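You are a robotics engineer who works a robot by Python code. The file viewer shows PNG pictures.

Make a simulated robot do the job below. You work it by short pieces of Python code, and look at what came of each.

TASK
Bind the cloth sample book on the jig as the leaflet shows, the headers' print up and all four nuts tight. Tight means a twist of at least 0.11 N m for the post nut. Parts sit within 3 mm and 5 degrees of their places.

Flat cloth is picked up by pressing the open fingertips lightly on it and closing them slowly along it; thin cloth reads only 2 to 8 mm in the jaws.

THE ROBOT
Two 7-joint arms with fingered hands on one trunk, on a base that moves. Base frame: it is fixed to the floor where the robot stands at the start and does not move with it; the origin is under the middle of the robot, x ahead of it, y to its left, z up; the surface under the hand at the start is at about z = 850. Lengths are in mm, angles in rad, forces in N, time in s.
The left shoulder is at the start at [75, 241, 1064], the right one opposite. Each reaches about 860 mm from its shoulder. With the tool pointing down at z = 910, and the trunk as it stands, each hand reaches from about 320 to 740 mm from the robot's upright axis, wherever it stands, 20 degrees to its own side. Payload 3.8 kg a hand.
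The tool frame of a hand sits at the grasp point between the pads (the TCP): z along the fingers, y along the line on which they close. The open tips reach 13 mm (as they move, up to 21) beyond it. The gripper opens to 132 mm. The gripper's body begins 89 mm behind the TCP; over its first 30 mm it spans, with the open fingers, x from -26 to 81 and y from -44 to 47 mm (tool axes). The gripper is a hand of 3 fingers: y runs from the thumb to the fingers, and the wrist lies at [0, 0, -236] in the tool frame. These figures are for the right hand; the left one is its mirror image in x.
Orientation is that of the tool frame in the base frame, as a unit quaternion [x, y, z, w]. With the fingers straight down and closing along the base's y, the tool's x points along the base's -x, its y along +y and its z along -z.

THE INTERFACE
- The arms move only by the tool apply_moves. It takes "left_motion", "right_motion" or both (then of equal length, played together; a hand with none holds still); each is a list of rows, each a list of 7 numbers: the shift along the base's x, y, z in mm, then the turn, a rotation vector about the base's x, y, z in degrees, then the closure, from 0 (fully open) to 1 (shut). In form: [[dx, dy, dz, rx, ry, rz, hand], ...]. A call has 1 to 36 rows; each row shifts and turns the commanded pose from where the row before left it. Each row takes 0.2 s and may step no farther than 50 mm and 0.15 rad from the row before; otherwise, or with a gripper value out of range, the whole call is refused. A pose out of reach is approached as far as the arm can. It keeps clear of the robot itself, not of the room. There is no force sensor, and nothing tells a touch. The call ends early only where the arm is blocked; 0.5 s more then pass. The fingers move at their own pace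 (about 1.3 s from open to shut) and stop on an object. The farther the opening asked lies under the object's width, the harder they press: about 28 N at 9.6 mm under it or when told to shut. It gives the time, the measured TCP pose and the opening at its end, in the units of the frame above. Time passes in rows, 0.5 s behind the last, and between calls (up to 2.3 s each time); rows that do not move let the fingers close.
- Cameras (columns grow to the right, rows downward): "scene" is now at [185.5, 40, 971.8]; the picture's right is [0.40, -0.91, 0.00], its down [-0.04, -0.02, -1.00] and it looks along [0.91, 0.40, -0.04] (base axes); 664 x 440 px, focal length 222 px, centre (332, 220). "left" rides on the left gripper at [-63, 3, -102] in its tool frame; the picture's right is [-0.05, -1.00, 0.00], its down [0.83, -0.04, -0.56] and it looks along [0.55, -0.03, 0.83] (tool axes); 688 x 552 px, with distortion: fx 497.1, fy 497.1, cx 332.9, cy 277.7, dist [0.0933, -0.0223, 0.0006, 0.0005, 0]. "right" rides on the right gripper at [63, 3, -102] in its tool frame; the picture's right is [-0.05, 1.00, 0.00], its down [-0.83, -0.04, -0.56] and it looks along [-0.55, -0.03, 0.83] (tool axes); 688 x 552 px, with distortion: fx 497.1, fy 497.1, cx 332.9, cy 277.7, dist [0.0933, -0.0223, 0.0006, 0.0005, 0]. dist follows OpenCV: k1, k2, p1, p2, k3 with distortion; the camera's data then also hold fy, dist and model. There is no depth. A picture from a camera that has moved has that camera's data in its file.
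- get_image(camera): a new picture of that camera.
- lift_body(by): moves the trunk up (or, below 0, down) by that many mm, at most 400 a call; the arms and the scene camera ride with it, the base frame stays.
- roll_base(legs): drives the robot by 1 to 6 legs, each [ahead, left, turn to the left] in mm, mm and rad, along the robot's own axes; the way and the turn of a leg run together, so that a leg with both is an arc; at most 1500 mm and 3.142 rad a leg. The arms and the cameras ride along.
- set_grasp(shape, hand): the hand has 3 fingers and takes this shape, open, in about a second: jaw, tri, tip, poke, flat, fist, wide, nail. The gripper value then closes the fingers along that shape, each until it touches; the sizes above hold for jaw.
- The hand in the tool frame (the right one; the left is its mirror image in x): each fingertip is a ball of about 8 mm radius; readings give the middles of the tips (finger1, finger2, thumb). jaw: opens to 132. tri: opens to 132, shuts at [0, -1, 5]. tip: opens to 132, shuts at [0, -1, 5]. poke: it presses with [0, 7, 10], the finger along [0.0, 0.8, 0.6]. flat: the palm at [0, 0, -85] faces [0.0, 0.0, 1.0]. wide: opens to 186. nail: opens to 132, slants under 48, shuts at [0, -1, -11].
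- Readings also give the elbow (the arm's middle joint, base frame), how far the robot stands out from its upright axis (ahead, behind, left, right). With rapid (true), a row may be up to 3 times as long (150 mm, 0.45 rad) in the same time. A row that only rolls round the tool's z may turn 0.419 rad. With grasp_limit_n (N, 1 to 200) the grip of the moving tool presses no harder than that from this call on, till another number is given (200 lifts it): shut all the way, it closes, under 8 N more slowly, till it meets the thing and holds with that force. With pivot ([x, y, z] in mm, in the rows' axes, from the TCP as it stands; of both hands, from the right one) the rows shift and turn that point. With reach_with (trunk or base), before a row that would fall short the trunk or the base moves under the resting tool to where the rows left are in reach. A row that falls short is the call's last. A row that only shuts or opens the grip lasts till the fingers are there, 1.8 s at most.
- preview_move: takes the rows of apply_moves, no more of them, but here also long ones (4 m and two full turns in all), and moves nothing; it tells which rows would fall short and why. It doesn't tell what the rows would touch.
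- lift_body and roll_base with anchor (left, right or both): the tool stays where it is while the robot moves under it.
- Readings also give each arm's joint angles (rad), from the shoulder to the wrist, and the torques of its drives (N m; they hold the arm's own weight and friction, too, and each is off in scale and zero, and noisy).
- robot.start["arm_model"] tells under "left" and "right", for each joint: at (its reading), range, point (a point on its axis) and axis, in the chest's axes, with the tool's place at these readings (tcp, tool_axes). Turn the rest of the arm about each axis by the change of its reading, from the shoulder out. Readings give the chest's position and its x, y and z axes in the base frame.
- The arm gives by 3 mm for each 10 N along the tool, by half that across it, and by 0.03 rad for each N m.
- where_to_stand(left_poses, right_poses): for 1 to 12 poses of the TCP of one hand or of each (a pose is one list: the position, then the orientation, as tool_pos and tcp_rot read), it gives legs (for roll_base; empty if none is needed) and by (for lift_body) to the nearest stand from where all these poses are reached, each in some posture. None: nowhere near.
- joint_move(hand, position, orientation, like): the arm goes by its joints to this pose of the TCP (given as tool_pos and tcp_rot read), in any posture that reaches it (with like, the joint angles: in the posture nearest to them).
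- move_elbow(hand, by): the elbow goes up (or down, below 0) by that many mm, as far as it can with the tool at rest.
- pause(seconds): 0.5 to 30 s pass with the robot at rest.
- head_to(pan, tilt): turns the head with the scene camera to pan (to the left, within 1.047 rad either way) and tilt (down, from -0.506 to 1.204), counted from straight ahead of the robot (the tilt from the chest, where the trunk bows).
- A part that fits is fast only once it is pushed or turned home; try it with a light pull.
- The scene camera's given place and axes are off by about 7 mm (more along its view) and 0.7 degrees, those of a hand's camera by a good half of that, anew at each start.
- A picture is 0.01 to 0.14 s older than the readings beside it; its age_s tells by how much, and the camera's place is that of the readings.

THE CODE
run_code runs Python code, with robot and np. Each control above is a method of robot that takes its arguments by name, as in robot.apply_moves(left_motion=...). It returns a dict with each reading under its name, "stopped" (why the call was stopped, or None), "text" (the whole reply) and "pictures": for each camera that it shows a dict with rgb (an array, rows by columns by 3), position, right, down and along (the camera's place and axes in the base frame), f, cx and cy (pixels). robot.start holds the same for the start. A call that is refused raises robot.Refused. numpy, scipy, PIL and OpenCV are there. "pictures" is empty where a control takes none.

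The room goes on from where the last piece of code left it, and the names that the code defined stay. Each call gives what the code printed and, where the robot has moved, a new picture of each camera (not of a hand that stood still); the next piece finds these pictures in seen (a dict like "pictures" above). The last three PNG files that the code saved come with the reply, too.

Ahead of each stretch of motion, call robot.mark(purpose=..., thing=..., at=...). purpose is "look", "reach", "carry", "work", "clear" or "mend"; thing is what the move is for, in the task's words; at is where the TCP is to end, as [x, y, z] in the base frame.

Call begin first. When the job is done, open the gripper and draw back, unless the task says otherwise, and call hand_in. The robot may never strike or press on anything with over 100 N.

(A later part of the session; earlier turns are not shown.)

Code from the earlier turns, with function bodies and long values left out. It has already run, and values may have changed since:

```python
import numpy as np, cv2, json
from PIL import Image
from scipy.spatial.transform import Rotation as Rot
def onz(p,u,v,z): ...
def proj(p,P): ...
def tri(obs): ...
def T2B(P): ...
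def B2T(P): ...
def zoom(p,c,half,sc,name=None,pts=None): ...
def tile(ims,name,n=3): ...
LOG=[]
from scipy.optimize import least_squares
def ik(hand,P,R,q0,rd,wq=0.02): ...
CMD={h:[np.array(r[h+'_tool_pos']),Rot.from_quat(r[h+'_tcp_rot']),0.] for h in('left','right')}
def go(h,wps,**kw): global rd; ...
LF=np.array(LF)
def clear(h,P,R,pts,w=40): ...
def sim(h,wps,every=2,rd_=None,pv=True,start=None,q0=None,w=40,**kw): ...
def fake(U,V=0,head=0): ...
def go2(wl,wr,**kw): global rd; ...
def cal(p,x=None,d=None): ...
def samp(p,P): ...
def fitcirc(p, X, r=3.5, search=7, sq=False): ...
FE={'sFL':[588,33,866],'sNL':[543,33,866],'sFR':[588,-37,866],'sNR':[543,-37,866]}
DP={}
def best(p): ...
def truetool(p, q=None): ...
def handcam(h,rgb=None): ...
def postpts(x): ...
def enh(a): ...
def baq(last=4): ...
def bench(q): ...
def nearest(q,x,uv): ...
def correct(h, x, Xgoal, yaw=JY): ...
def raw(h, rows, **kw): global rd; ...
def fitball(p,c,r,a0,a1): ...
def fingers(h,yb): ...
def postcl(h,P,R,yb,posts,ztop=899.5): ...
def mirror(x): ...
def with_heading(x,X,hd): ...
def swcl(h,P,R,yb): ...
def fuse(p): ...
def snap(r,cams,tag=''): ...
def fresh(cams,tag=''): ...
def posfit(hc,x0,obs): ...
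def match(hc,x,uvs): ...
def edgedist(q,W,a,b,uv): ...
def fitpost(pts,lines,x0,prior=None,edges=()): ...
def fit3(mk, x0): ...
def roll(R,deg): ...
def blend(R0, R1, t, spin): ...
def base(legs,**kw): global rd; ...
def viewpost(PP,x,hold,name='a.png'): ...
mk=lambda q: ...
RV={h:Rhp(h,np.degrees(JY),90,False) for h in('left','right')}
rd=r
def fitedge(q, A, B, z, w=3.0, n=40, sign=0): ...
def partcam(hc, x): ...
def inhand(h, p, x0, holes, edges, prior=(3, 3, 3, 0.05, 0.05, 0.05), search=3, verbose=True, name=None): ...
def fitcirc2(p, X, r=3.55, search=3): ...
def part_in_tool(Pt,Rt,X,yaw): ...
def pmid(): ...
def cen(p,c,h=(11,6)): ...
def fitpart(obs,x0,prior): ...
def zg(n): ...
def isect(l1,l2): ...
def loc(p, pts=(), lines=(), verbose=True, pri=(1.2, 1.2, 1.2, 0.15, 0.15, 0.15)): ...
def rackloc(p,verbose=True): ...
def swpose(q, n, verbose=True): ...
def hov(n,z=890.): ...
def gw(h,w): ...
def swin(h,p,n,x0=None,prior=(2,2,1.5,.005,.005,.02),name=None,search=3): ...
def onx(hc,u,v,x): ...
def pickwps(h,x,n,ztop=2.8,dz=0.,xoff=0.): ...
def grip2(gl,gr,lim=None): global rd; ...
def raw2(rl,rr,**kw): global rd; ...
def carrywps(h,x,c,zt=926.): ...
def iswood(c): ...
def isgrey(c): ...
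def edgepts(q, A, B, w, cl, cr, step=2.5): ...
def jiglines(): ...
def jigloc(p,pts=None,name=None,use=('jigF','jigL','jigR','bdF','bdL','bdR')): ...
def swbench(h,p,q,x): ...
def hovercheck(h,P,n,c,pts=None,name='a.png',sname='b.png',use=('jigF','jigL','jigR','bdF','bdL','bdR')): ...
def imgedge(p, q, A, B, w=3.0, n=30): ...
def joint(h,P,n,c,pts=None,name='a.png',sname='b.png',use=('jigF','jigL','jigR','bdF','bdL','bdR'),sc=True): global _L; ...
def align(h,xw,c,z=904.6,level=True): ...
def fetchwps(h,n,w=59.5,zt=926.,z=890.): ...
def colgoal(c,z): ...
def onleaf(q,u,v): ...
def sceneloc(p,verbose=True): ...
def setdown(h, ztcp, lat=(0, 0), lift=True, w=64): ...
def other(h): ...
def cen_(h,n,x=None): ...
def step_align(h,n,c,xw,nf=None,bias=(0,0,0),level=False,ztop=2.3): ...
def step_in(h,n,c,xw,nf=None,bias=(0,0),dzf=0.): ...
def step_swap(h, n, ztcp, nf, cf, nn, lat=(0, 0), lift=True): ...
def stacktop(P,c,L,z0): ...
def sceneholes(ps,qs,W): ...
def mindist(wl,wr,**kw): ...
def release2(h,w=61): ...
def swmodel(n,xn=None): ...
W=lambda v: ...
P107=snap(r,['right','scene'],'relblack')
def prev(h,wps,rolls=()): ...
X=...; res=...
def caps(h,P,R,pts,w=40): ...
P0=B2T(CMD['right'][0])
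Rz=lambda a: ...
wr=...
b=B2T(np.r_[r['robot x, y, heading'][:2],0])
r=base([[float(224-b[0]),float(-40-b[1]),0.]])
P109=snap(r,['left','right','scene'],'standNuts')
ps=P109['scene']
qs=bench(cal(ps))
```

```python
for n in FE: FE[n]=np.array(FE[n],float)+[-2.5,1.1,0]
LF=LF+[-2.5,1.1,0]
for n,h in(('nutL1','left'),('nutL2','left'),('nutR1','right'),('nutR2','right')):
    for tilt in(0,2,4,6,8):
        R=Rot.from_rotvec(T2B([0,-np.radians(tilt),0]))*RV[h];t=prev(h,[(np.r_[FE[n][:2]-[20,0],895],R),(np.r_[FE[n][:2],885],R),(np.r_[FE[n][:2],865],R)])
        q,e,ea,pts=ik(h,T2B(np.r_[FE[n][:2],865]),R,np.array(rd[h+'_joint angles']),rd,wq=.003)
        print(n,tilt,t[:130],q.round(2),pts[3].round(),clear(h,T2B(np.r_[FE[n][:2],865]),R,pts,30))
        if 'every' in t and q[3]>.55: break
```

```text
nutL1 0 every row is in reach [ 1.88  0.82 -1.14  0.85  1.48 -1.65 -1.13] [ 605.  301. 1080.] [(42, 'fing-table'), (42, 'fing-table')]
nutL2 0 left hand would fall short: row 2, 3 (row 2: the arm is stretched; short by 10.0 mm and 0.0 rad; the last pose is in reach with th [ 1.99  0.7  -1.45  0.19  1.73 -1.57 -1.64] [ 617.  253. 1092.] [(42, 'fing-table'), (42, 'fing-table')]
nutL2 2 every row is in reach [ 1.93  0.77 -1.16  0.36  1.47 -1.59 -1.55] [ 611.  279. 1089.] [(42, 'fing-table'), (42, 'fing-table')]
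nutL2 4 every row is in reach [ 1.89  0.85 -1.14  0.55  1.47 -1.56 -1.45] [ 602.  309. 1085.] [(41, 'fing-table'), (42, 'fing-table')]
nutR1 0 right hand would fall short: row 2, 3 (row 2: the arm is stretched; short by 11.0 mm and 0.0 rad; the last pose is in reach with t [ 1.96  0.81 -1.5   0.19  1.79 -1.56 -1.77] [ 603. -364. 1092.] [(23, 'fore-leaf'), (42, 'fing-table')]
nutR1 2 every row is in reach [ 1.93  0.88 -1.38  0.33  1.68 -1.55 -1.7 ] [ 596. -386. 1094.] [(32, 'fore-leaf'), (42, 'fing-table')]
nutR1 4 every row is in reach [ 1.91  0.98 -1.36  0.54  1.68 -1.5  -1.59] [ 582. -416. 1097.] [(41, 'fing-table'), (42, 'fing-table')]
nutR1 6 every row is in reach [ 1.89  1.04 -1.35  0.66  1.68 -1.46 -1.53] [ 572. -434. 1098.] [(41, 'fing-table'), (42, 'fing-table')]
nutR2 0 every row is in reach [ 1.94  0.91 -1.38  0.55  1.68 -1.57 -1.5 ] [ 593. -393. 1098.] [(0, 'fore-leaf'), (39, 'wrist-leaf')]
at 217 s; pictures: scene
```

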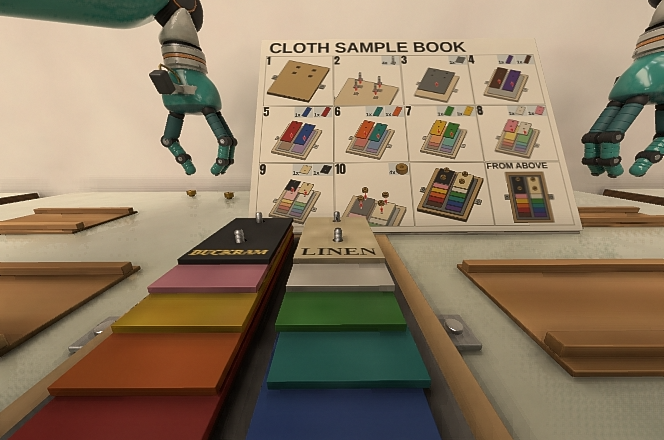

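```python
def Rtilt(h,t): return Rot.from_rotvec(T2B([0,-np.radians(t),0]))*RV[h]
NY=2.3
def overnut(n,R,z,ztop=1.1):
    # tool position that has the nut top centre on the tool's axis line at height z over it
    X=np.array(FE[n]);return X-B2T(R.apply([0,NY,ztop]))+[0,0,z]
Rl,Rr=RV['left'],Rtilt('right',3.5)
wl=[(overnut('nutL1',Rl,32)-[12,0,0],Rl,gw('left',26),30),(overnut('nutL1',Rl,20),None,None,10)]
wr=[(overnut('nutR1',Rr,38)-[25,5,0],Rr,gw('right',26),35),(overnut('nutR1',Rr,20),None,None,14)]
sim('right',wr,1,w=30,pv=False)
robot.mark(purpose='reach',thing='post nuts (one for each hand)',at=T2B(overnut('nutL1',Rl,0)).tolist())
r=go2(wl,wr)
P110=snap(r,['left','right','scene'],'hovNut1')
def nutin(h,p,x0,verbose=True):
    # nut top centre in the tool frame, on the plane through x0 with normal nz (tool frame)
    hc=handcam(h,p['rgb']);pc=partcam(hc,x0);f=fitcirc(pc,[0,0,0],3.1,4,False)
    x=np.array(x0);x[:3]=postpts(x0)(f[0])
    if verbose: print(h,'nut in tool',x[:3].round(2),'r',round(f[1],2),'e',round(f[2],2))
    return x
XN={}
for h,n in(('left','nutL1'),('right','nutR1')):
    P,R=truetool(P110[h],cal(P110[h]));XN[h]=nutin(h,P110[h],part_in_tool(P,R,FE[n],0));print(B2T(P).round(1),rd[h+'_fingertips'],B2T(rd[h+'_elbow']).round())
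```

```text
0 [ 747. -482.  925.] [ 1.87  1.56 -1.3   1.43  1.77 -1.61 -1.26] 0.0 0.0 elb [ 455. -543. 1145.] wr [ 747. -482. 1162.] [(75, 'fing-leaf'), (79, 'fing-leaf')]
1 [ 770. -478.  923.] [ 1.88  1.49 -1.31  1.34  1.75 -1.61 -1.29] 0.0 0.0 elb [ 474. -531. 1140.] wr [ 768. -478. 1159.] [(75, 'fing-leaf'), (79, 'tip-leaf')]
2 [ 810. -471.  917.] [ 1.9   1.36 -1.32  1.14  1.72 -1.6  -1.35] 0.0 0.0 elb [ 508. -506. 1132.] wr [ 804. -471. 1154.] [(75, 'wrist-leaf'), (77, 'fore-leaf')]
3 [ 843. -465.  911.] [ 1.92  1.24 -1.33  0.96  1.69 -1.59 -1.42] 0.0 0.0 elb [ 535. -480. 1125.] wr [ 833. -465. 1147.] [(67, 'fore-leaf'), (70, 'wrist-leaf')]
4 [ 866. -461.  904.] [ 1.93  1.15 -1.34  0.8   1.68 -1.57 -1.48] 0.0 0.0 elb [ 555. -457. 1119.] wr [ 853. -461. 1140.] [(61, 'fore-leaf'), (68, 'wrist-leaf')]
5 [ 882. -458.  897.] [ 1.94  1.06 -1.34  0.66  1.67 -1.57 -1.54] 0.0 0.0 elb [ 570. -435. 1114.] wr [ 867. -458. 1133.] [(54, 'fore-leaf'), (69, 'wrist-leaf')]
6 [ 893. -456.  889.] [ 1.95  0.98 -1.35  0.51  1.66 -1.56 -1.61] 0.0 0.0 elb [ 583. -413. 1108.] wr [ 878. -456. 1125.] [(47, 'fore-leaf'), (65, 'fing-table')]
7 [ 895. -455.  885.] [ 1.94  0.96 -1.35  0.47  1.66 -1.55 -1.63] 0.0 0.0 elb [ 586. -407. 1105.] wr [ 881. -456. 1121.] [(44, 'fore-leaf'), (61, 'fing-table')]
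left at [887.3 203.3 885.8] err [1.2 1.  0.9] [-0.2   0.16 -0.06] w 27.0 q [1.906, 0.824, -1.105, 0.824, 1.471, -1.695, -1.155] t 218.7
right at [ 895.6 -455.3  885.9] err [0.5 0.1 1. ] [ 0.35  0.15 -0.02] w 26.5 q [1.936, 0.939, -1.29, 0.424, 1.613, -1.573, -1.655] t 218.7
left nut in tool [ 1.7   5.07 21.97] r 3.17 e 0.07
[887.1 202.9 885.8] [[-12.1, 21.5, 4.9], [11.8, 21.6, 5.0], [0.4, -21.9, 3.9]] [ 607.  299. 1088.]
right nut in tool [ 0.28  1.48 21.93] r 3.17 e 0.09
[ 896.3 -455.3  885.7] [[12.0, 21.0, 4.7], [-12.1, 21.1, 5.0], [0.3, -23.4, 5.0]] [ 590. -398. 1105.]
at 219 s; pictures: scene, right, left
```

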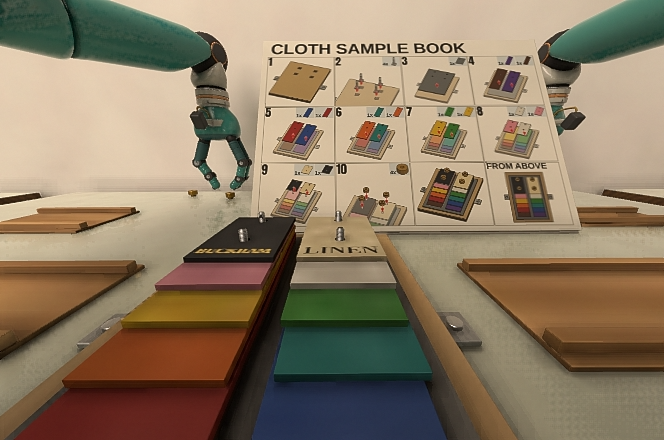

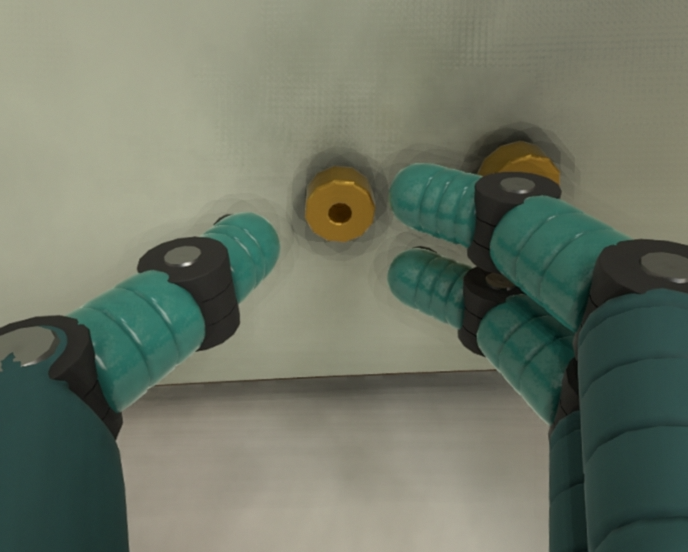

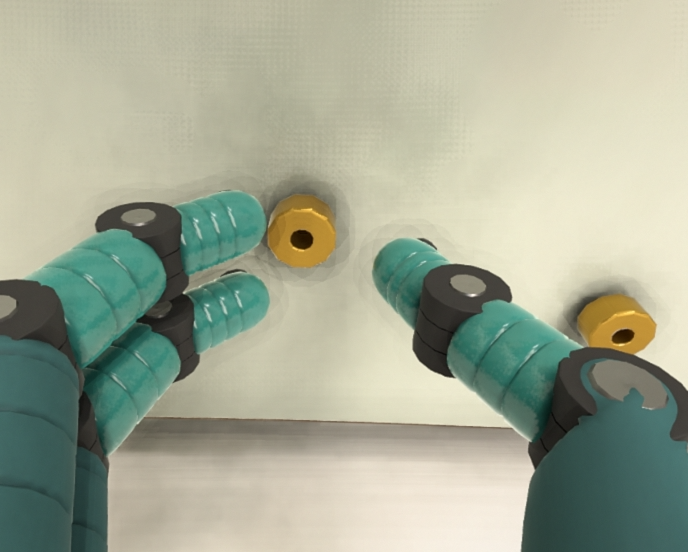

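```python
def nutwps(h,x,ztop=1.1):
    d=B2T(CMD[h][1].apply(x[:3]-[0,NY,ztop]));P0=B2T(CMD[h][0]);Pg=P0+d;print(h,'shift',d.round(2))
    return [(np.r_[Pg[:2],Pg[2]+13],None,None,8),(Pg,None,None,7)]
r=go2(nutwps('left',XN['left']),nutwps('right',XN['right']))
P111=snap(r,['left','right','scene'],'atNut1')
for h,n in(('left','nutL1'),('right','nutR1')):
    P,R=truetool(P111[h],cal(P111[h]));XN[h]=nutin(h,P111[h],part_in_tool(P,R,FE[n],0));print(B2T(P).round(1),rd[h+'_fingertips'])
tile([zoom(P111[h],proj(handcam(h),XN[h][:3])[0],70,4) for h in('left','right')],'a.png',2)
```

```text
left shift [  1.68  -2.78 -20.87]
right shift [  0.99  -0.82 -20.8 ]
left at [888.7 198.9 863.7] err [ 0.9 -0.6 -0.4] [-0.22  0.05 -0.06] w 27.0 q [1.874, 0.803, -1.105, 0.813, 1.457, -1.662, -1.155] t 219.9
right at [ 898.  -455.6  865.6] err [1.9 0.7 1.5] [ 0.08 -0.03 -0.03] w 26.6 q [1.904, 0.911, -1.279, 0.387, 1.606, -1.538, -1.676] t 219.9
left nut in tool [-0.51  1.43  0.53] r 3.17 e 0.08
[888.9 199.3 864.4] [[-12.1, 21.5, 4.9], [11.8, 21.6, 5.0], [0.4, -21.9, 3.9]]
right nut in tool [1.81 2.77 1.39] r 3.15 e 0.11
[ 898.3 -456.2  865.3] [[12.0, 21.0, 4.7], [-12.1, 21.1, 5.0], [0.3, -23.4, 5.0]]
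at 220 s; pictures: scene, right, left, a.png
```

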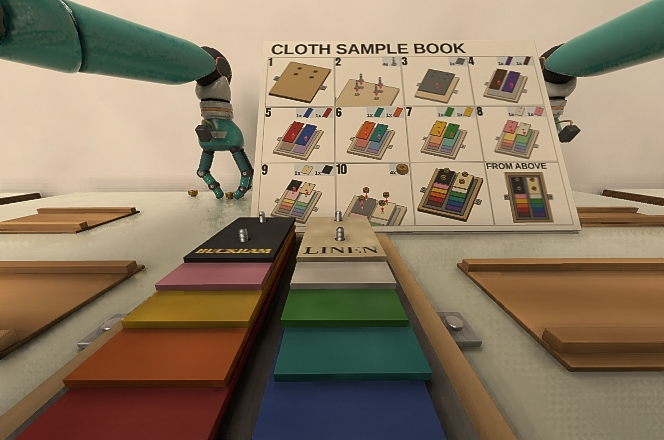

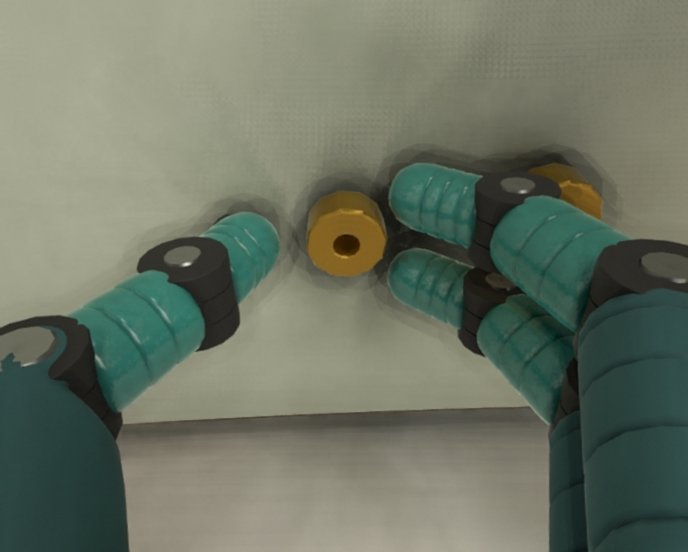

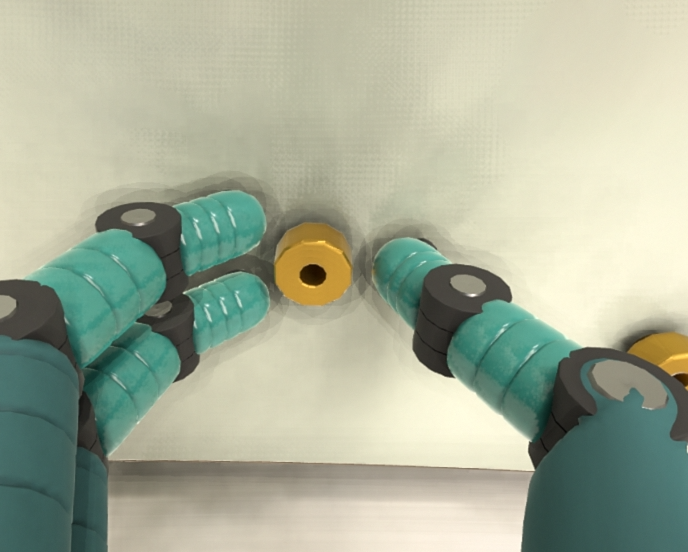

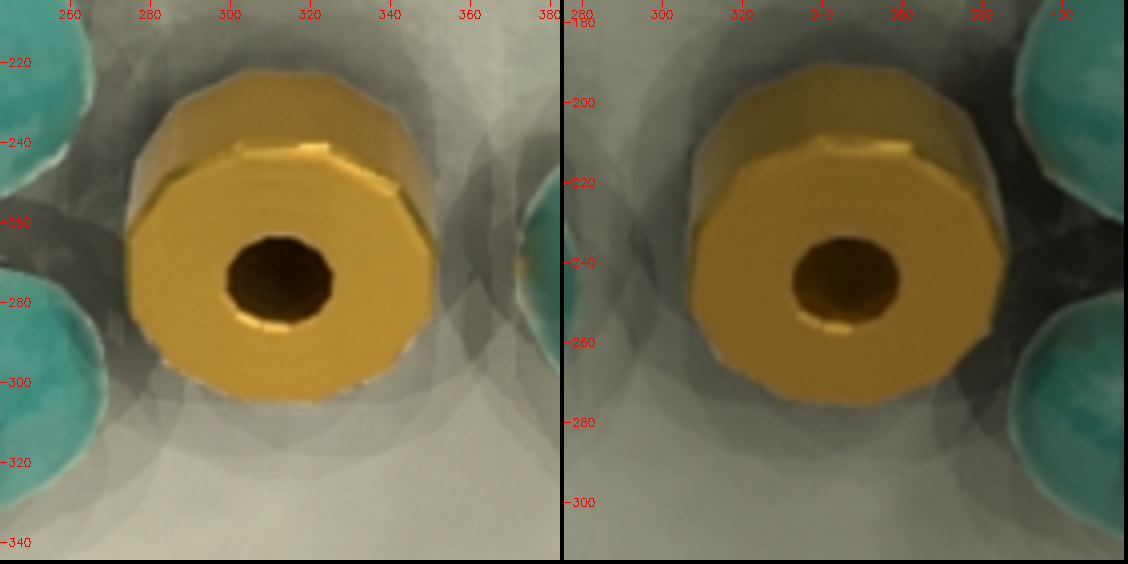

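```python
gl,gr=CMD['left'][2],CMD['right'][2]
r=raw2([[0,.5,.3,0,0,0,gl],[0,0,0,0,0,0,gl],[0,0,0,0,0,0,1],[0,0,3,0,0,0,1],[0,0,8,0,0,0,1]],[[-1.5,.2,0,0,0,0,gr],[0,0,0,0,0,0,gr],[0,0,0,0,0,0,1],[0,0,3,0,0,0,1],[0,0,8,0,0,0,1]],grasp_limit_n=10)
P112=snap(r,['left','right','scene'],'liftNut1')
for h in('left','right'):
    x0=XN[h].copy();x0[:2]=[0,NY];XN[h]=nutin(h,P112[h],x0);print(rd[h+'_fingertips'])
tile([zoom(P112[h],proj(handcam(h),XN[h][:3])[0],70,4) for h in('left','right')],'a.png',2)
```

```text
left at [889.1 199.8 875.8] err [ 1.3 -0.2  0.4] [-0.22  0.05 -0.06] w 10.0 q [1.892, 0.806, -1.1, 0.81, 1.459, -1.681, -1.157] t 222.2
right at [ 896.8 -456.9  878.1] err [ 2.2 -0.9  3. ] [ 0.19 -0.05 -0.03] w 16.6 q [1.916, 0.937, -1.272, 0.433, 1.6, -1.557, -1.651] t 222.2
left nut in tool [-0.71  3.29  0.53] r 3.18 e 0.09
[[-12.4, 12.7, 6.5], [11.7, 13.3, 5.3], [0.1, -13.3, 4.0]]
right nut in tool [0.33 2.85 1.38] r 3.14 e 0.08
[[11.7, 12.9, 4.3], [-11.9, 13.8, 4.3], [0.0, -13.3, 1.4]]
at 222 s; pictures: scene, right, left, a.png
```

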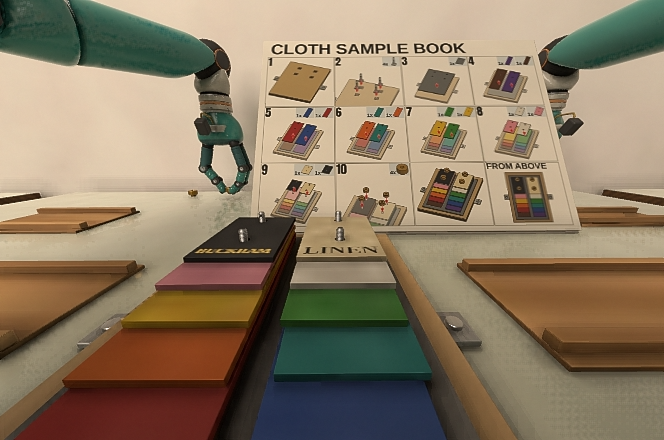

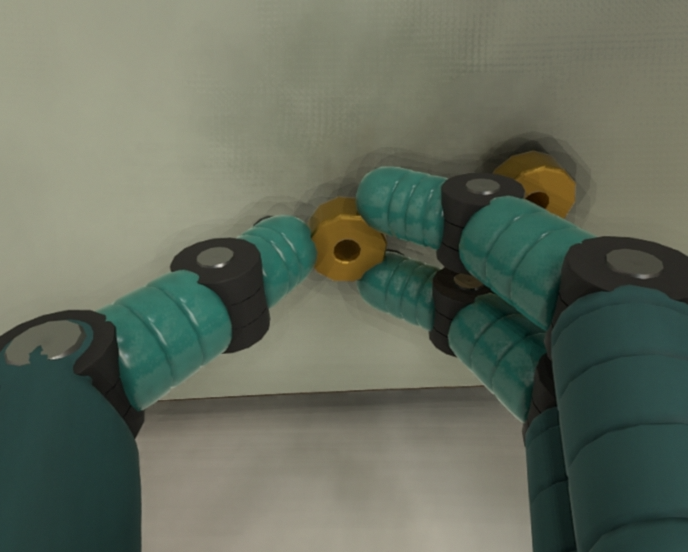

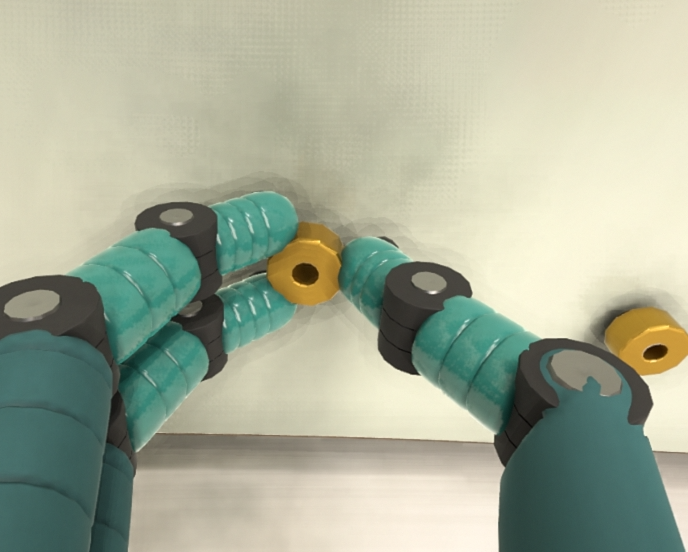

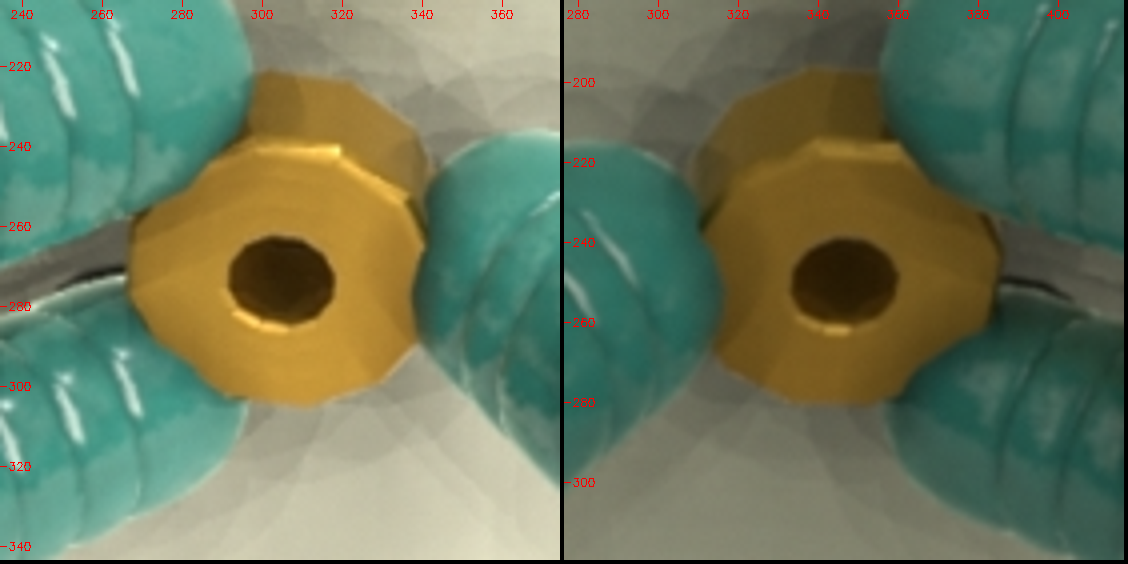

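```python
Q7={}
for h,pn in(('left','FL'),('left','NL'),('right','FR'),('right','NR')):
    X=np.r_[FE['pt'+pn][:2],912];q0=np.array([2.,.9,-1.15 if h=='left' else -1.33,2.1,1.75,-1.6,0]);q,e,ea,pts=ik(h,T2B(X),RV[h],q0,rd)
    q2,_,_,_=ik(h,T2B(X),roll(RV[h],20),q,rd);print(h,pn,q.round(2),'dq7 for +20deg',(q2-q).round(2));Q7[pn]=q[6]
def nuttool(h,x,X,rolldeg):
    # tool pose that holds the nut (pose x in tool) upright with its top centre at X
    R=roll(RV[h],rolldeg);n=R.apply(Rot.from_rotvec(x[3:]).apply([0,0,1]));ax=np.cross(n,[0,0,1]);R=Rot.from_rotvec(ax/max(np.linalg.norm(ax),1e-9)*np.arcsin(min(1,np.linalg.norm(ax))))*R
    return np.array(X,float)-B2T(R.apply(x[:3])),R
NH=14.5
P,R=nuttool('left',XN['left'],np.r_[FE['ptFL'][:2],900.4+NH+21],-155);print(P)
wl=[((880,205,915),roll(RV['left'],-12),None,25),((720,215,940),roll(RV['left'],-65),None),((P[0]+12,P[1]+45,P[2]+6),roll(RV['left'],-140),None),(P,R,None,15)]
wr=[((880,-462,910),None,None,20),((690,-450,930),None,None,30),((610,-380,935),roll(RV['right'],-15),None,30),((590,-250,940),roll(RV['right'],-60),None,30)]
sim('left',wl,2,w=12,astep=.14);sim('right',wr,2,w=12,astep=.14);print(mindist(wl,wr,astep=.14))
```

```text
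left FL [ 1.99  0.97 -1.17  2.18  1.76 -1.63  0.1 ] dq7 for +20deg [-0.02 -0.01  0.02 -0.   -0.01 -0.02 -0.35]
left NL [ 2.01  0.97 -1.16  2.32  1.79 -1.61  0.25] dq7 for +20deg [-0.02 -0.01  0.02 -0.   -0.01 -0.02 -0.34]
right FR [ 2.11  0.75 -1.27  2.02  1.76 -1.57  0.16] dq7 for +20deg [ 0.02  0.01 -0.02  0.    0.01  0.02  0.35]
right NR [ 2.13  0.74 -1.26  2.15  1.78 -1.55  0.31] dq7 for +20deg [ 0.02  0.01 -0.02  0.    0.01  0.02  0.34]
[586.05455424  33.9249021  936.41358492]
0 [888. 200. 875.] [ 1.89  0.81 -1.1   0.83  1.46 -1.68 -1.14] 0.0 0.0 elb [ 607.  298. 1082.] wr [ 888.  200. 1112.] [(52, 'fing-table'), (52, 'fing-table')]
2 [881. 205. 913.] [ 1.93  0.85 -1.08  0.87  1.47 -1.75 -0.94] 0.0 0.0 elb [ 604.  305. 1100.] wr [ 881.  205. 1150.] [(90, 'fing-table'), (90, 'fing-table')]
4 [850. 209. 927.] [ 1.9   0.97 -1.05  1.11  1.51 -1.79 -0.54] 0.0 0.0 elb [ 589.  341. 1101.] wr [ 850.  209. 1163.] [(81, 'cam-leaf'), (92, 'wrist-leaf')]
6 [793. 213. 935.] [ 1.83  1.13 -1.    1.44  1.59 -1.8  -0.09] 0.0 0.0 elb [ 561.  388. 1102.] wr [ 793.  213. 1171.] [(79, 'cam-leaf'), (95, 'wrist-leaf')]
8 [737. 215. 939.] [ 1.78  1.26 -0.96  1.71  1.67 -1.79  0.33] 0.0 0.0 elb [ 533.  422. 1107.] wr [ 737.  215. 1176.] [(90, 'cam-leaf'), (101, 'fing-leaf')]
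10 [701. 211. 941.] [ 1.76  1.33 -0.95  1.87  1.73 -1.77  0.71] 0.0 0.0 elb [ 516.  438. 1113.] wr [ 701.  211. 1177.] [(93, 'cam-leaf'), (104, 'fing-leaf')]
12 [668. 190. 941.] [ 1.78  1.34 -0.95  2.    1.77 -1.76  1.11] 0.0 0.0 elb [ 514.  439. 1117.] wr [ 668.  190. 1178.] [(90, 'cam-leaf'), (96, 'fing-leaf')]
14 [640. 156. 942.] [ 1.82  1.3  -0.97  2.1   1.8  -1.75  1.54] 0.0 0.0 elb [ 526.  427. 1120.] wr [ 640.  156. 1178.] [(79, 'tip-leaf'), (84, 'fing-leaf')]
16 [616. 118. 942.] [ 1.88  1.21 -1.    2.17  1.82 -1.73  1.97] 0.0 0.0 elb [ 546.  404. 1123.] wr [ 616.  118. 1179.] [(67, 'tip-leaf'), (77, 'fing-leaf')]
18 [600.  84. 942.] [ 1.95  1.12 -1.04  2.19  1.83 -1.72  2.37] 0.0 0.0 elb [ 566.  377. 1128.] wr [ 600.   84. 1179.] [(69, 'tip-leaf'), (81, 'fing-leaf')]
20 [590.  55. 940.] [ 1.99  1.03 -1.08  2.18  1.82 -1.7   2.64] 0.0 0.0 elb [ 581.  350. 1131.] wr [ 590.   55. 1177.] [(76, 'tip-leaf'), (87, 'fing-leaf')]
22 [586.  34. 936.] [ 2.02  0.96 -1.11  2.16  1.81 -1.69  2.82] 0.0 0.0 elb [ 591.  329. 1132.] wr [ 585.   33. 1173.] [(78, 'tip-leaf'), (91, 'fing-leaf')]
every row is in reach
left fingertips at the last pose, as now bent (base frame): [[538.0, 277.0, 931.0], [514.0, 278.0, 932.0], [525.0, 252.0, 933.0]]
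0 [ 895. -456.  875.] [ 1.91  0.96 -1.27  0.49  1.6  -1.55 -1.62] 0.0 0.0 elb [ 585. -410. 1097.] wr [ 880. -456. 1111.] [(44, 'fore-leaf'), (51, 'fing-table')]
2 [ 885. -461.  905.] [ 1.94  1.04 -1.27  0.59  1.6  -1.6  -1.58] 0.0 0.0 elb [ 575. -428. 1113.] wr [ 870. -462. 1141.] [(56, 'fore-leaf'), (73, 'wrist-leaf')]
4 [ 851. -461.  918.] [ 1.9   1.22 -1.25  0.94  1.64 -1.61 -1.42] 0.0 0.0 elb [ 540. -476. 1121.] wr [ 837. -461. 1153.] [(65, 'fore-leaf'), (66, 'wrist-leaf')]
6 [ 788. -459.  924.] [ 1.84  1.45 -1.22  1.35  1.7  -1.59 -1.24] 0.0 0.0 elb [ 484. -526. 1132.] wr [ 774. -459. 1160.] [(63, 'wrist-leaf'), (63, 'fing-leaf')]
8 [ 720. -454.  928.] [ 1.8   1.66 -1.21  1.68  1.76 -1.55 -1.12] 0.0 0.0 elb [ 425. -557. 1148.] wr [ 705. -454. 1164.] [(56, 'fing-leaf'), (58, 'fing-leaf')]
10 [ 665. -440.  932.] [ 1.79  1.8  -1.2   1.9   1.81 -1.53 -1.09] 0.0 0.0 elb [ 385. -569. 1161.] wr [ 654. -441. 1168.] [(61, 'fing-leaf'), (65, 'tip-leaf')]
12 [ 618. -396.  934.] [ 1.81  1.84 -1.18  2.11  1.86 -1.55 -1.06] 0.0 0.0 elb [ 373. -571. 1166.] wr [ 615. -396. 1171.] [(62, 'tip-leaf'), (81, 'fing-leaf')]
14 [ 603. -353.  936.] [ 1.84  1.77 -1.15  2.21  1.88 -1.57 -1.12] 0.0 0.0 elb [ 393. -566. 1164.] wr [ 603. -353. 1173.] [(74, 'tip-leaf'), (74, 'tip-leaf')]
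16 [ 594. -309.  938.] [ 1.88  1.67 -1.13  2.27  1.89 -1.59 -1.21] 0.0 0.0 elb [ 424. -555. 1160.] wr [ 594. -309. 1175.] [(78, 'tip-leaf'), (86, 'tip-leaf')]
18 [ 590. -262.  940.] [ 1.92  1.52 -1.11  2.29  1.89 -1.61 -1.31] 0.0 0.0 elb [ 466. -533. 1154.] wr [ 590. -262. 1176.] [(80, 'tip-leaf'), (87, 'fing-leaf')]
19 [ 590. -250.  940.] [ 1.93  1.48 -1.11  2.29  1.88 -1.62 -1.34] 0.0 0.0 elb [ 477. -526. 1153.] wr [ 590. -250. 1176.] [(80, 'tip-leaf'), (86, 'fing-leaf')]
every row is in reach
right fingertips at the last pose, as now bent (base frame): [[628.0, -6.0, 936.0], [630.0, 18.0, 936.0], [655.0, 3.0, 938.0]]
[656. 660. 666. 669. 671. 672. 673. 672. 671. 669. 663. 649. 624. 589.
 551. 513. 476. 439. 404. 370. 336. 301. 284.]
at 222 s; pictures: scene
```

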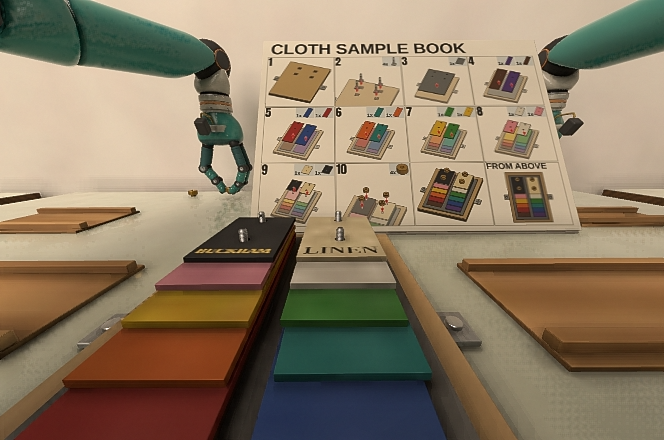

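```python
P,R=nuttool('left',XN['left'],np.r_[FE['ptFL'][:2],900.4+NH+21],-150)
wl=[((880,205,915),roll(RV['left'],-12),None,25),((720,215,940),roll(RV['left'],-65),None),((P[0]+12,P[1]+45,P[2]+6),roll(RV['left'],-135),None),(P,R,None,15)]
wr=[((880,-462,910),None,None,20),((690,-450,935),None,None,36),((610,-380,955),roll(RV['right'],-35),None,30),((590,-230,975),roll(RV['right'],-88),None,30)]
sim('right',wr,4,w=12,astep=.14,pv=False)
robot.mark(purpose='carry',thing='post nut for the far left post',at=T2B(P-[0,0,23]).tolist())
r=go2(wl,wr,astep=.14)
P113=snap(r,['left','right','scene'],'hoverNutFL')
XN['left']=nutin('left',P113['left'],XN['left']);XN['right']=nutin('right',P113['right'],XN['right'])
```

```text
0 [ 895. -456.  875.] [ 1.91  0.96 -1.27  0.49  1.6  -1.55 -1.62] 0.0 0.0 elb [ 585. -410. 1097.] wr [ 880. -456. 1111.] [(44, 'fore-leaf'), (51, 'fing-table')]
4 [ 844. -461.  920.] [ 1.89  1.25 -1.24  0.99  1.64 -1.61 -1.39] 0.0 0.0 elb [ 533. -484. 1122.] wr [ 829. -461. 1155.] [(65, 'fore-leaf'), (65, 'wrist-leaf')]
8 [ 691. -450.  935.] [ 1.8   1.75 -1.21  1.8   1.79 -1.54 -1.08] 0.0 0.0 elb [ 401. -565. 1156.] wr [ 677. -450. 1171.] [(58, 'fing-leaf'), (62, 'tip-leaf')]
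12 [ 615. -391.  953.] [ 1.85  1.84 -1.15  2.11  1.89 -1.6  -1.36] 0.0 0.0 elb [ 374. -570. 1169.] wr [ 613. -392. 1189.] [(77, 'tip-leaf'), (86, 'tip-leaf')]
16 [ 596. -313.  966.] [ 1.92  1.67 -1.09  2.23  1.94 -1.66 -1.59] 0.0 0.0 elb [ 422. -554. 1166.] wr [ 596. -313. 1202.] [(89, 'tip-leaf'), (95, 'fing-leaf')]
20 [ 590. -230.  975.] [ 2.01  1.41 -1.06  2.24  1.96 -1.7  -1.77] 0.0 0.0 elb [ 495. -509. 1162.] wr [ 590. -230. 1211.] [(98, 'tip-leaf'), (101, 'fing-leaf')]
left at [587.2  34.8 935.7] err [ 1.4  0.7 -0.7] [-0.06 -0.   -0.24] w 9.9 q [2.019, 0.965, -1.115, 2.161, 1.806, -1.681, 2.719] t 227.2
right at [ 590.2 -230.6  974.6] err [ 0.2 -0.6 -0.4] [-0.06  0.1  -0.1 ] w 14.3 q [2.042, 1.417, -1.108, 2.238, 1.963, -1.677, -1.777] t 227.2
left nut in tool [-0.33  2.96  0.53] r 3.61 e 0.07
right nut in tool [0.32 3.54 1.38] r 3.54 e 0.09
at 227 s; pictures: scene, right, left
```

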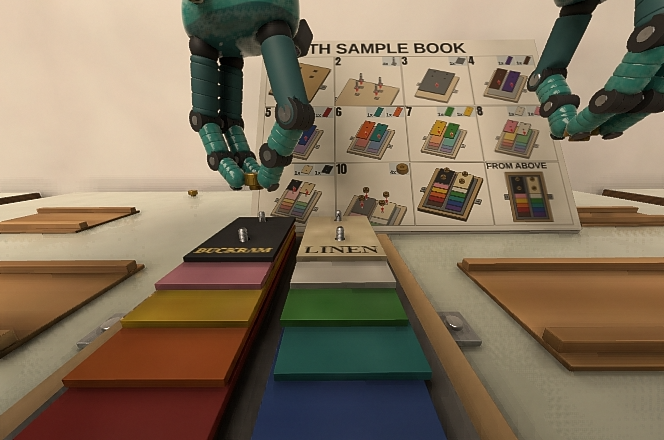

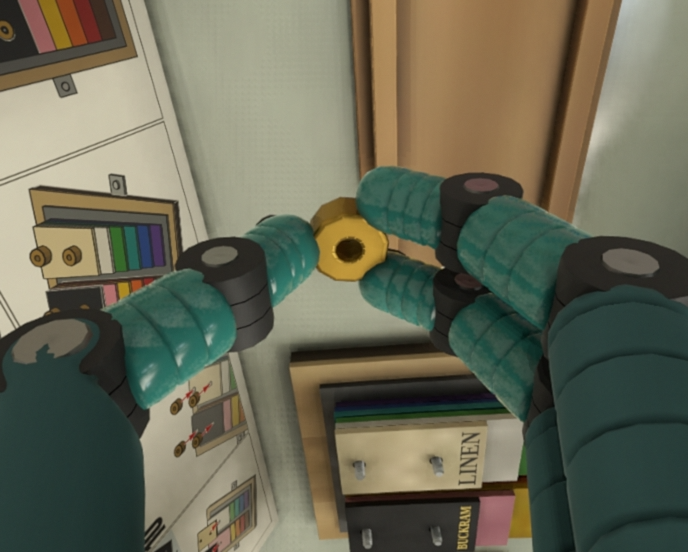

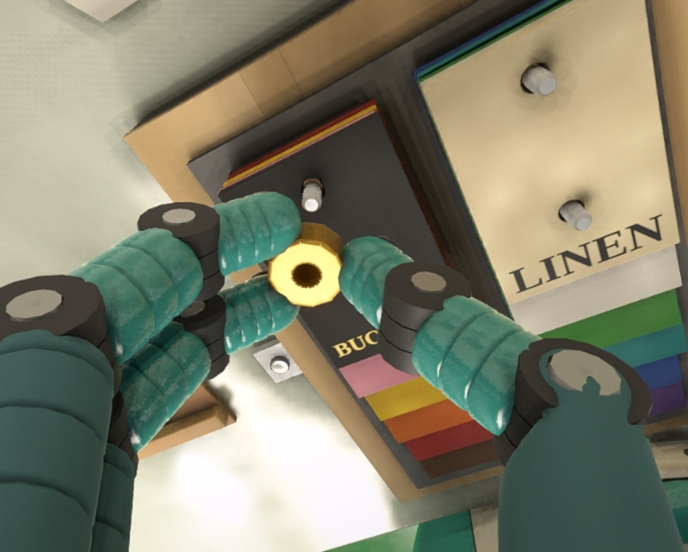

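```python
pl,pr,ps=P113['left'],P113['right'],P113['scene']
tile([zoom(pl,c,16,10) for c in[(311,201),(544,84),(581,220)]]+[zoom(pr,c,16,10) for c in[(361,470),(438,466),(368,541),(437,537)]],'a.png',4)
zoom(ps,(255,182),(22,16),20,'b.png')
zoom(ps,(290,226),(60,20),10,'c.png');
```

```text
at 227 s; pictures: a.png, b.png, c.png
```

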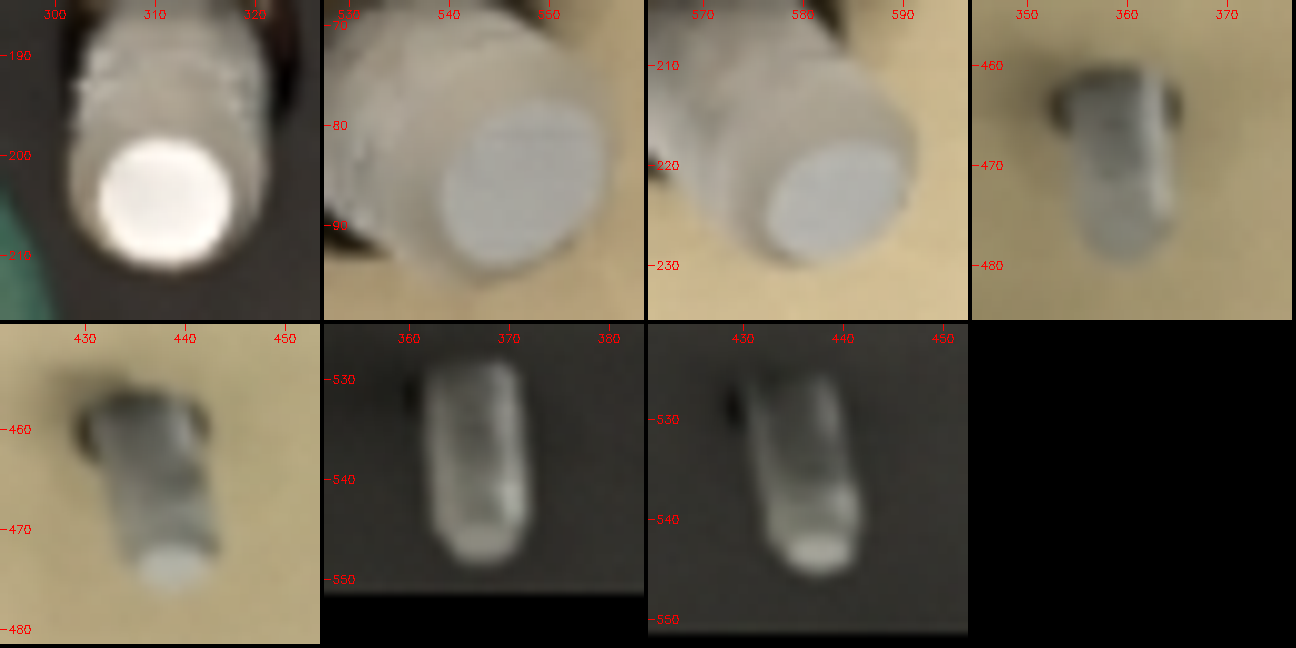

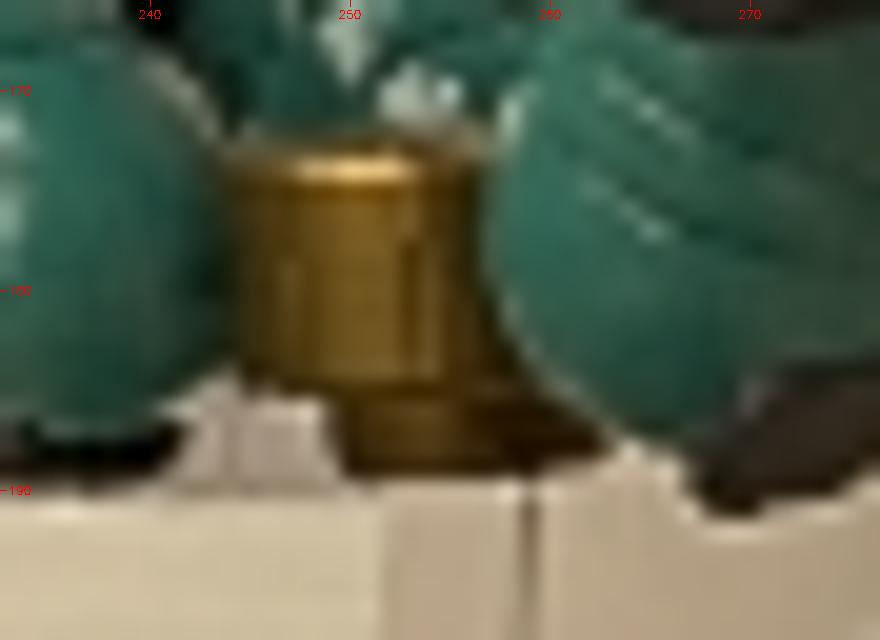

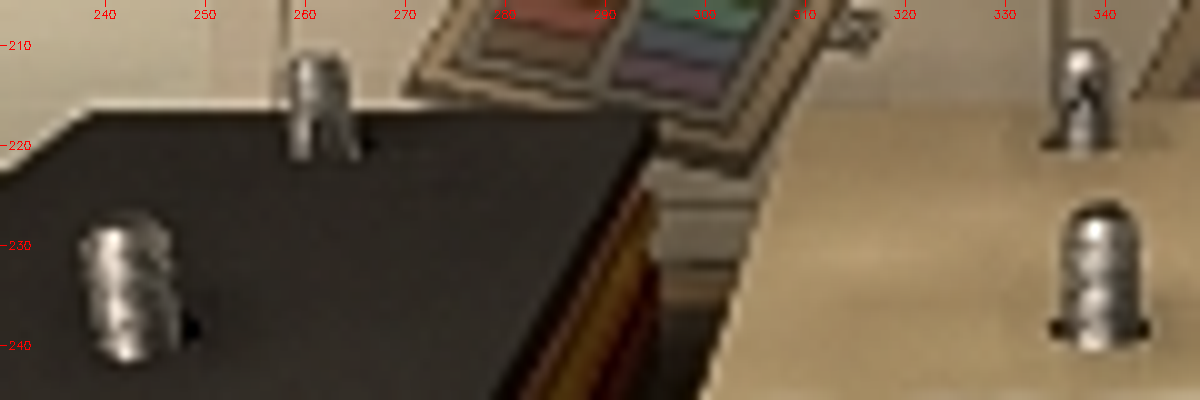

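```python
PN=['FL','FR','NL','NR']
def tipba(obs,pri_tip=.5,verbose=True):
    # obs: list of (picture, {post:uv}, sigma); refines tips and cameras with a common shift of the map
    T0=np.array([FE['pt'+k] for k in PN])
    def un(v): return T0+np.c_[v[:8].reshape(4,2),np.zeros(4)]+np.r_[v[8:10],0],v[10:].reshape(-1,6)
    def f(v):
        T,D=un(v);o=[]
        for (p,uv,s),d in zip(obs,D):
            q=bench(cal(p,None,d));o+=[(proj(q,T[PN.index(k)])[0]-u)/s for k,u in uv.items()]
        return np.concatenate(o+[v[:8]/pri_tip,v[8:10]/2,(D/[1.2,1.2,1.2,.15,.15,.15]).ravel()])
    o=least_squares(f,np.zeros(10+6*len(obs)),loss='soft_l1',f_scale=2);T,D=un(o.x)
    for (p,_,_),d in zip(obs,D): DP[p['id']]=d
    if verbose: print('shift',o.x[8:10].round(2),'tips',T[:,:2].round(2).tolist(),'\n',D.round(2),'\nres',o.fun[:2*sum(len(u) for _,u,_ in obs)].round(1))
    return T,o.x[8:10]
T,sh=tipba([(pl,dict(FL=(311.0,204.6),FR=(547.3,85.8),NR=(583.1,223.6)),.3),(pr,dict(FR=(360.0,477.3),NR=(438.8,473.7),FL=(367.1,546.3),NL=(437.5,543.3)),.35),(ps,dict(FL=(261.2,210.9),NL=(242.0,227.7),FR=(337.8,209.9),NR=(339.6,226.4)),.4)])
for n in FE:
    if n[:2]!='pt': FE[n]=FE[n]+np.r_[sh,0]
for k,t in zip(PN,T): FE['pt'+k]=t
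def nutfit(h,p,x0,verbose=True):
    # outline of the top face gives the centre and, by its size, the depth
    hc=handcam(h,p['rgb']);x=np.array(x0,float)
    for it in range(2):
        pc=partcam(hc,x);f=fitcirc2(pc,[0,0,0],3.3,2 if it==0 else 0);x[:3]=postpts(x)(f[0])
    if verbose: print(h,'nut in tool',x[:3].round(2),'r',round(f[1],2),'e',round(f[2],2))
    return x
def nutdraw(q,W,a=None):
    an=np.linspace(0,6.284,13);return [proj(q,W(np.c_[r*np.cos(an),r*np.sin(an),0*an+z])) for r,z in((9.6,0),(9.6,-10),(5.9,-NH),(3.2,0))]
def overlay(p,c,half,sc,curves,pts=None):
    a=zoom(p,c,half,sc,pts=pts);hx,hy=(half,half) if np.isscalar(half) else half;o=np.array([int(round(c[0]))-hx,int(round(c[1]))-hy])
    for C in curves: cv2.polylines(a,[np.round((C-o+.5)*sc*16).astype(np.int32)],False,(255,0,255),1,cv2.LINE_AA,4)
    return a
x=XN['left']=nutfit('left',pl,XN['left']);xw=swbench('left',pl,best(pl),x);print(xw[:3].round(2),B2T(truetool(pl)[1].apply(Rot.from_rotvec(x[3:]).apply([0,0,1]))).round(3))
NH=14.
tile([overlay(ps,(255,182),(22,16),16,nutdraw(bench(best(ps)),postpts(xw))),overlay(pl,(305,265),(55,50),5,nutdraw(handcam('left'),postpts(x)))],'a.png',2)
```

```text
shift [ 2.47 -0.99] tips [[590.77, 35.51], [591.28, -34.83], [545.78, 35.78], [546.37, -34.48]] 
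 [[ 0.26 -0.41 -0.04  0.02  0.01  0.  ]
 [ 0.33  0.53  0.23  0.06  0.04 -0.06]
 [-0.15  0.22 -0.68 -0.03 -0.01  0.08]] 
res [-0.  -0.   0.   0.   0.  -0.1 -0.3  0.6  0.   0.2  0.2 -0.4  0.1 -0.3
 -0.5 -0.2 -0.1 -0.7  0.7  0.7 -0.1  0.3]
left nut in tool [-0.3   2.96  0.53] r 3.64 e 0.03
[588.67  36.68 935.58] [0.    0.001 1.   ]
at 227 s; pictures: a.png
```

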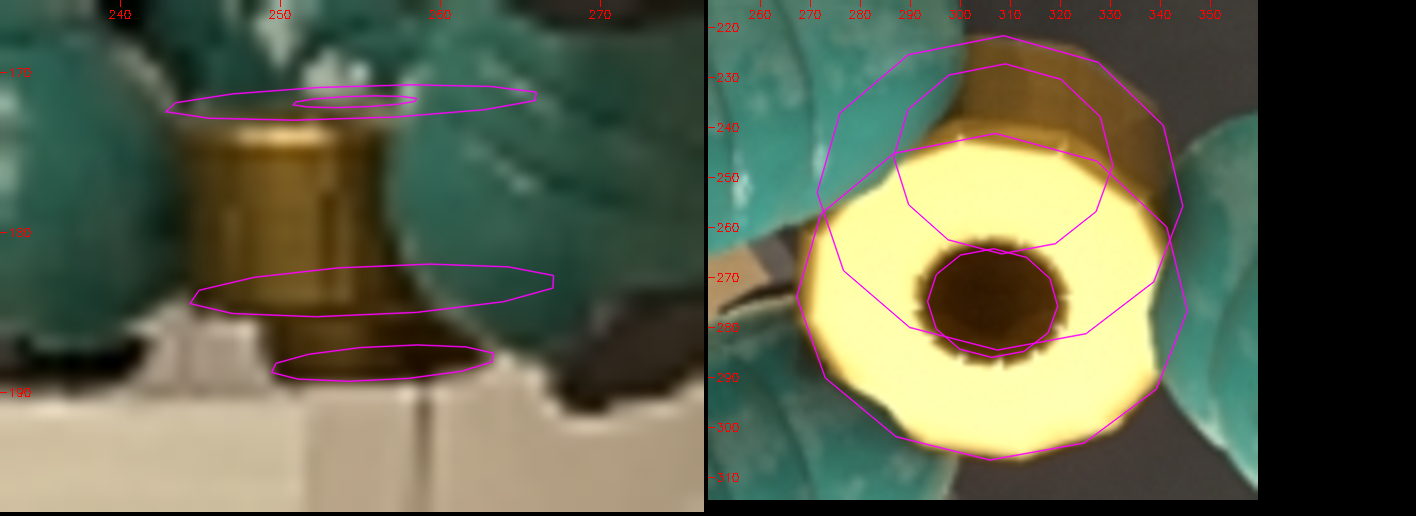

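```python
def findtip(p,q,X,w=2.2):
    g=np.arange(-w-3,w+3.01,.1);A,B=np.meshgrid(g,g,indexing='ij');c,ok=samp(q,np.stack([X[0]+A,X[1]+B,0*A+X[2]],-1))
    if not ok.all(): return None
    G=c.astype(np.float32);k=np.arange(-2.8,2.81,.1);a,b=np.meshgrid(k,k,indexing='ij');rr=np.hypot(a,b);an=np.arctan2(b,a)
    F=lambda m:cv2.filter2D(G,-1,(m/m.sum()).astype(np.float32));inn=rr<1.7;mu=F(inn*1.);sd=np.sqrt(np.clip(cv2.filter2D(G*G,-1,(inn/inn.sum()).astype(np.float32))-mu*mu,0,None)).mean(-1)
    S=0
    for j in range(12):
        sec=abs((an-j*np.pi/6+np.pi)%(2*np.pi)-np.pi)<np.pi/12
        S=S+np.sqrt(np.linalg.norm(F((sec&(rr>2.05)&(rr<2.4))*1.)-F((sec&(rr>1.6)&(rr<1.95))*1.),axis=2)+1)/12
    S=S/np.sqrt(sd+2);S[np.hypot(A,B)>w]=0;i=np.unravel_index(S.argmax(),S.shape)
    return proj(q,T2B([X[0]+A[i],X[1]+B[i],X[2]]))[0],S[i]
print([(k,findtip(pl,cal(pl),FE['pt'+k])) for k in('FL','FR','NR')])
d=np.r_[FE['ptFL'][:2],900.4+NH+1.8]-xw[:3];P0=B2T(CMD['left'][0]);print(d)
r=go('left',[(P0+[d[0],d[1],d[2]*.45],None,None,7),(P0+d,None,None,6)])
P114=snap(r,['left','scene'],'lowNutFL')
def nutcheck(h,P,pn,others,name='a.png'):
    p=P[h];q=cal(p);pts=[];ims=[]
    for k in others:
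        f=findtip(p,q,FE['pt'+k])
        if f: pts.append((FE['pt'+k],f[0],.4));ims.append(zoom(p,f[0],16,8,pts=[f[0]]));print(k,f[0].round(1),round(float(f[1]),2))
    q=loc(p,pts);x=XN[h]=nutfit(h,p,XN[h]);xw=swbench(h,p,q,x);print('nut',xw[:3].round(2),'off',(xw[:3]-FE['pt'+pn]-[0,0,NH]).round(2))
    ps=P['scene'];qs=bench(cal(ps,None,DP[P113['scene']['id']]));c=proj(qs,xw[:3]-[0,0,12])[0]
    a=overlay(ps,c,(26,22),14,nutdraw(qs,postpts(xw)),pts=[proj(qs,FE['pt'+k])[0] for k in PN]);Image.fromarray(a).save('b.png');
    if ims: tile(ims,name,4)
    return xw
xw=nutcheck('left',P114,'FL',['FR','NR'])
```

```text
[('FL', (array([311.11378346, 204.81660243]), np.float32(4.068328))), ('FR', (array([547.25507992,  85.77280358]), np.float32(2.6746492))), ('NR', (array([583.09593095, 223.62826392]), np.float32(2.442524)))]
[  2.10167881  -1.16468605 -19.38336602]
left at [589.1  33.9 917.4] err [1.2 1.  0.4] [-0.06 -0.   -0.24] w 9.9 q [1.984, 0.958, -1.138, 2.169, 1.758, -1.658, 2.717] t 228.5
FR [574.6 115.7] 2.33
NR [611.5 262.1] 2.24
loc left 2 pts 0 lines d [ 0.01 -0.43 -0.74  0.05 -0.1   0.14] res [ 0.7 -0.3 -0.9  0.4]
left nut in tool [-0.31  2.96  0.53] r 3.67 e 0.03
nut [591.08  35.92 917.12] off [0.31 0.41 2.69]
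at 229 s; pictures: scene, left, b.png, a.png
```

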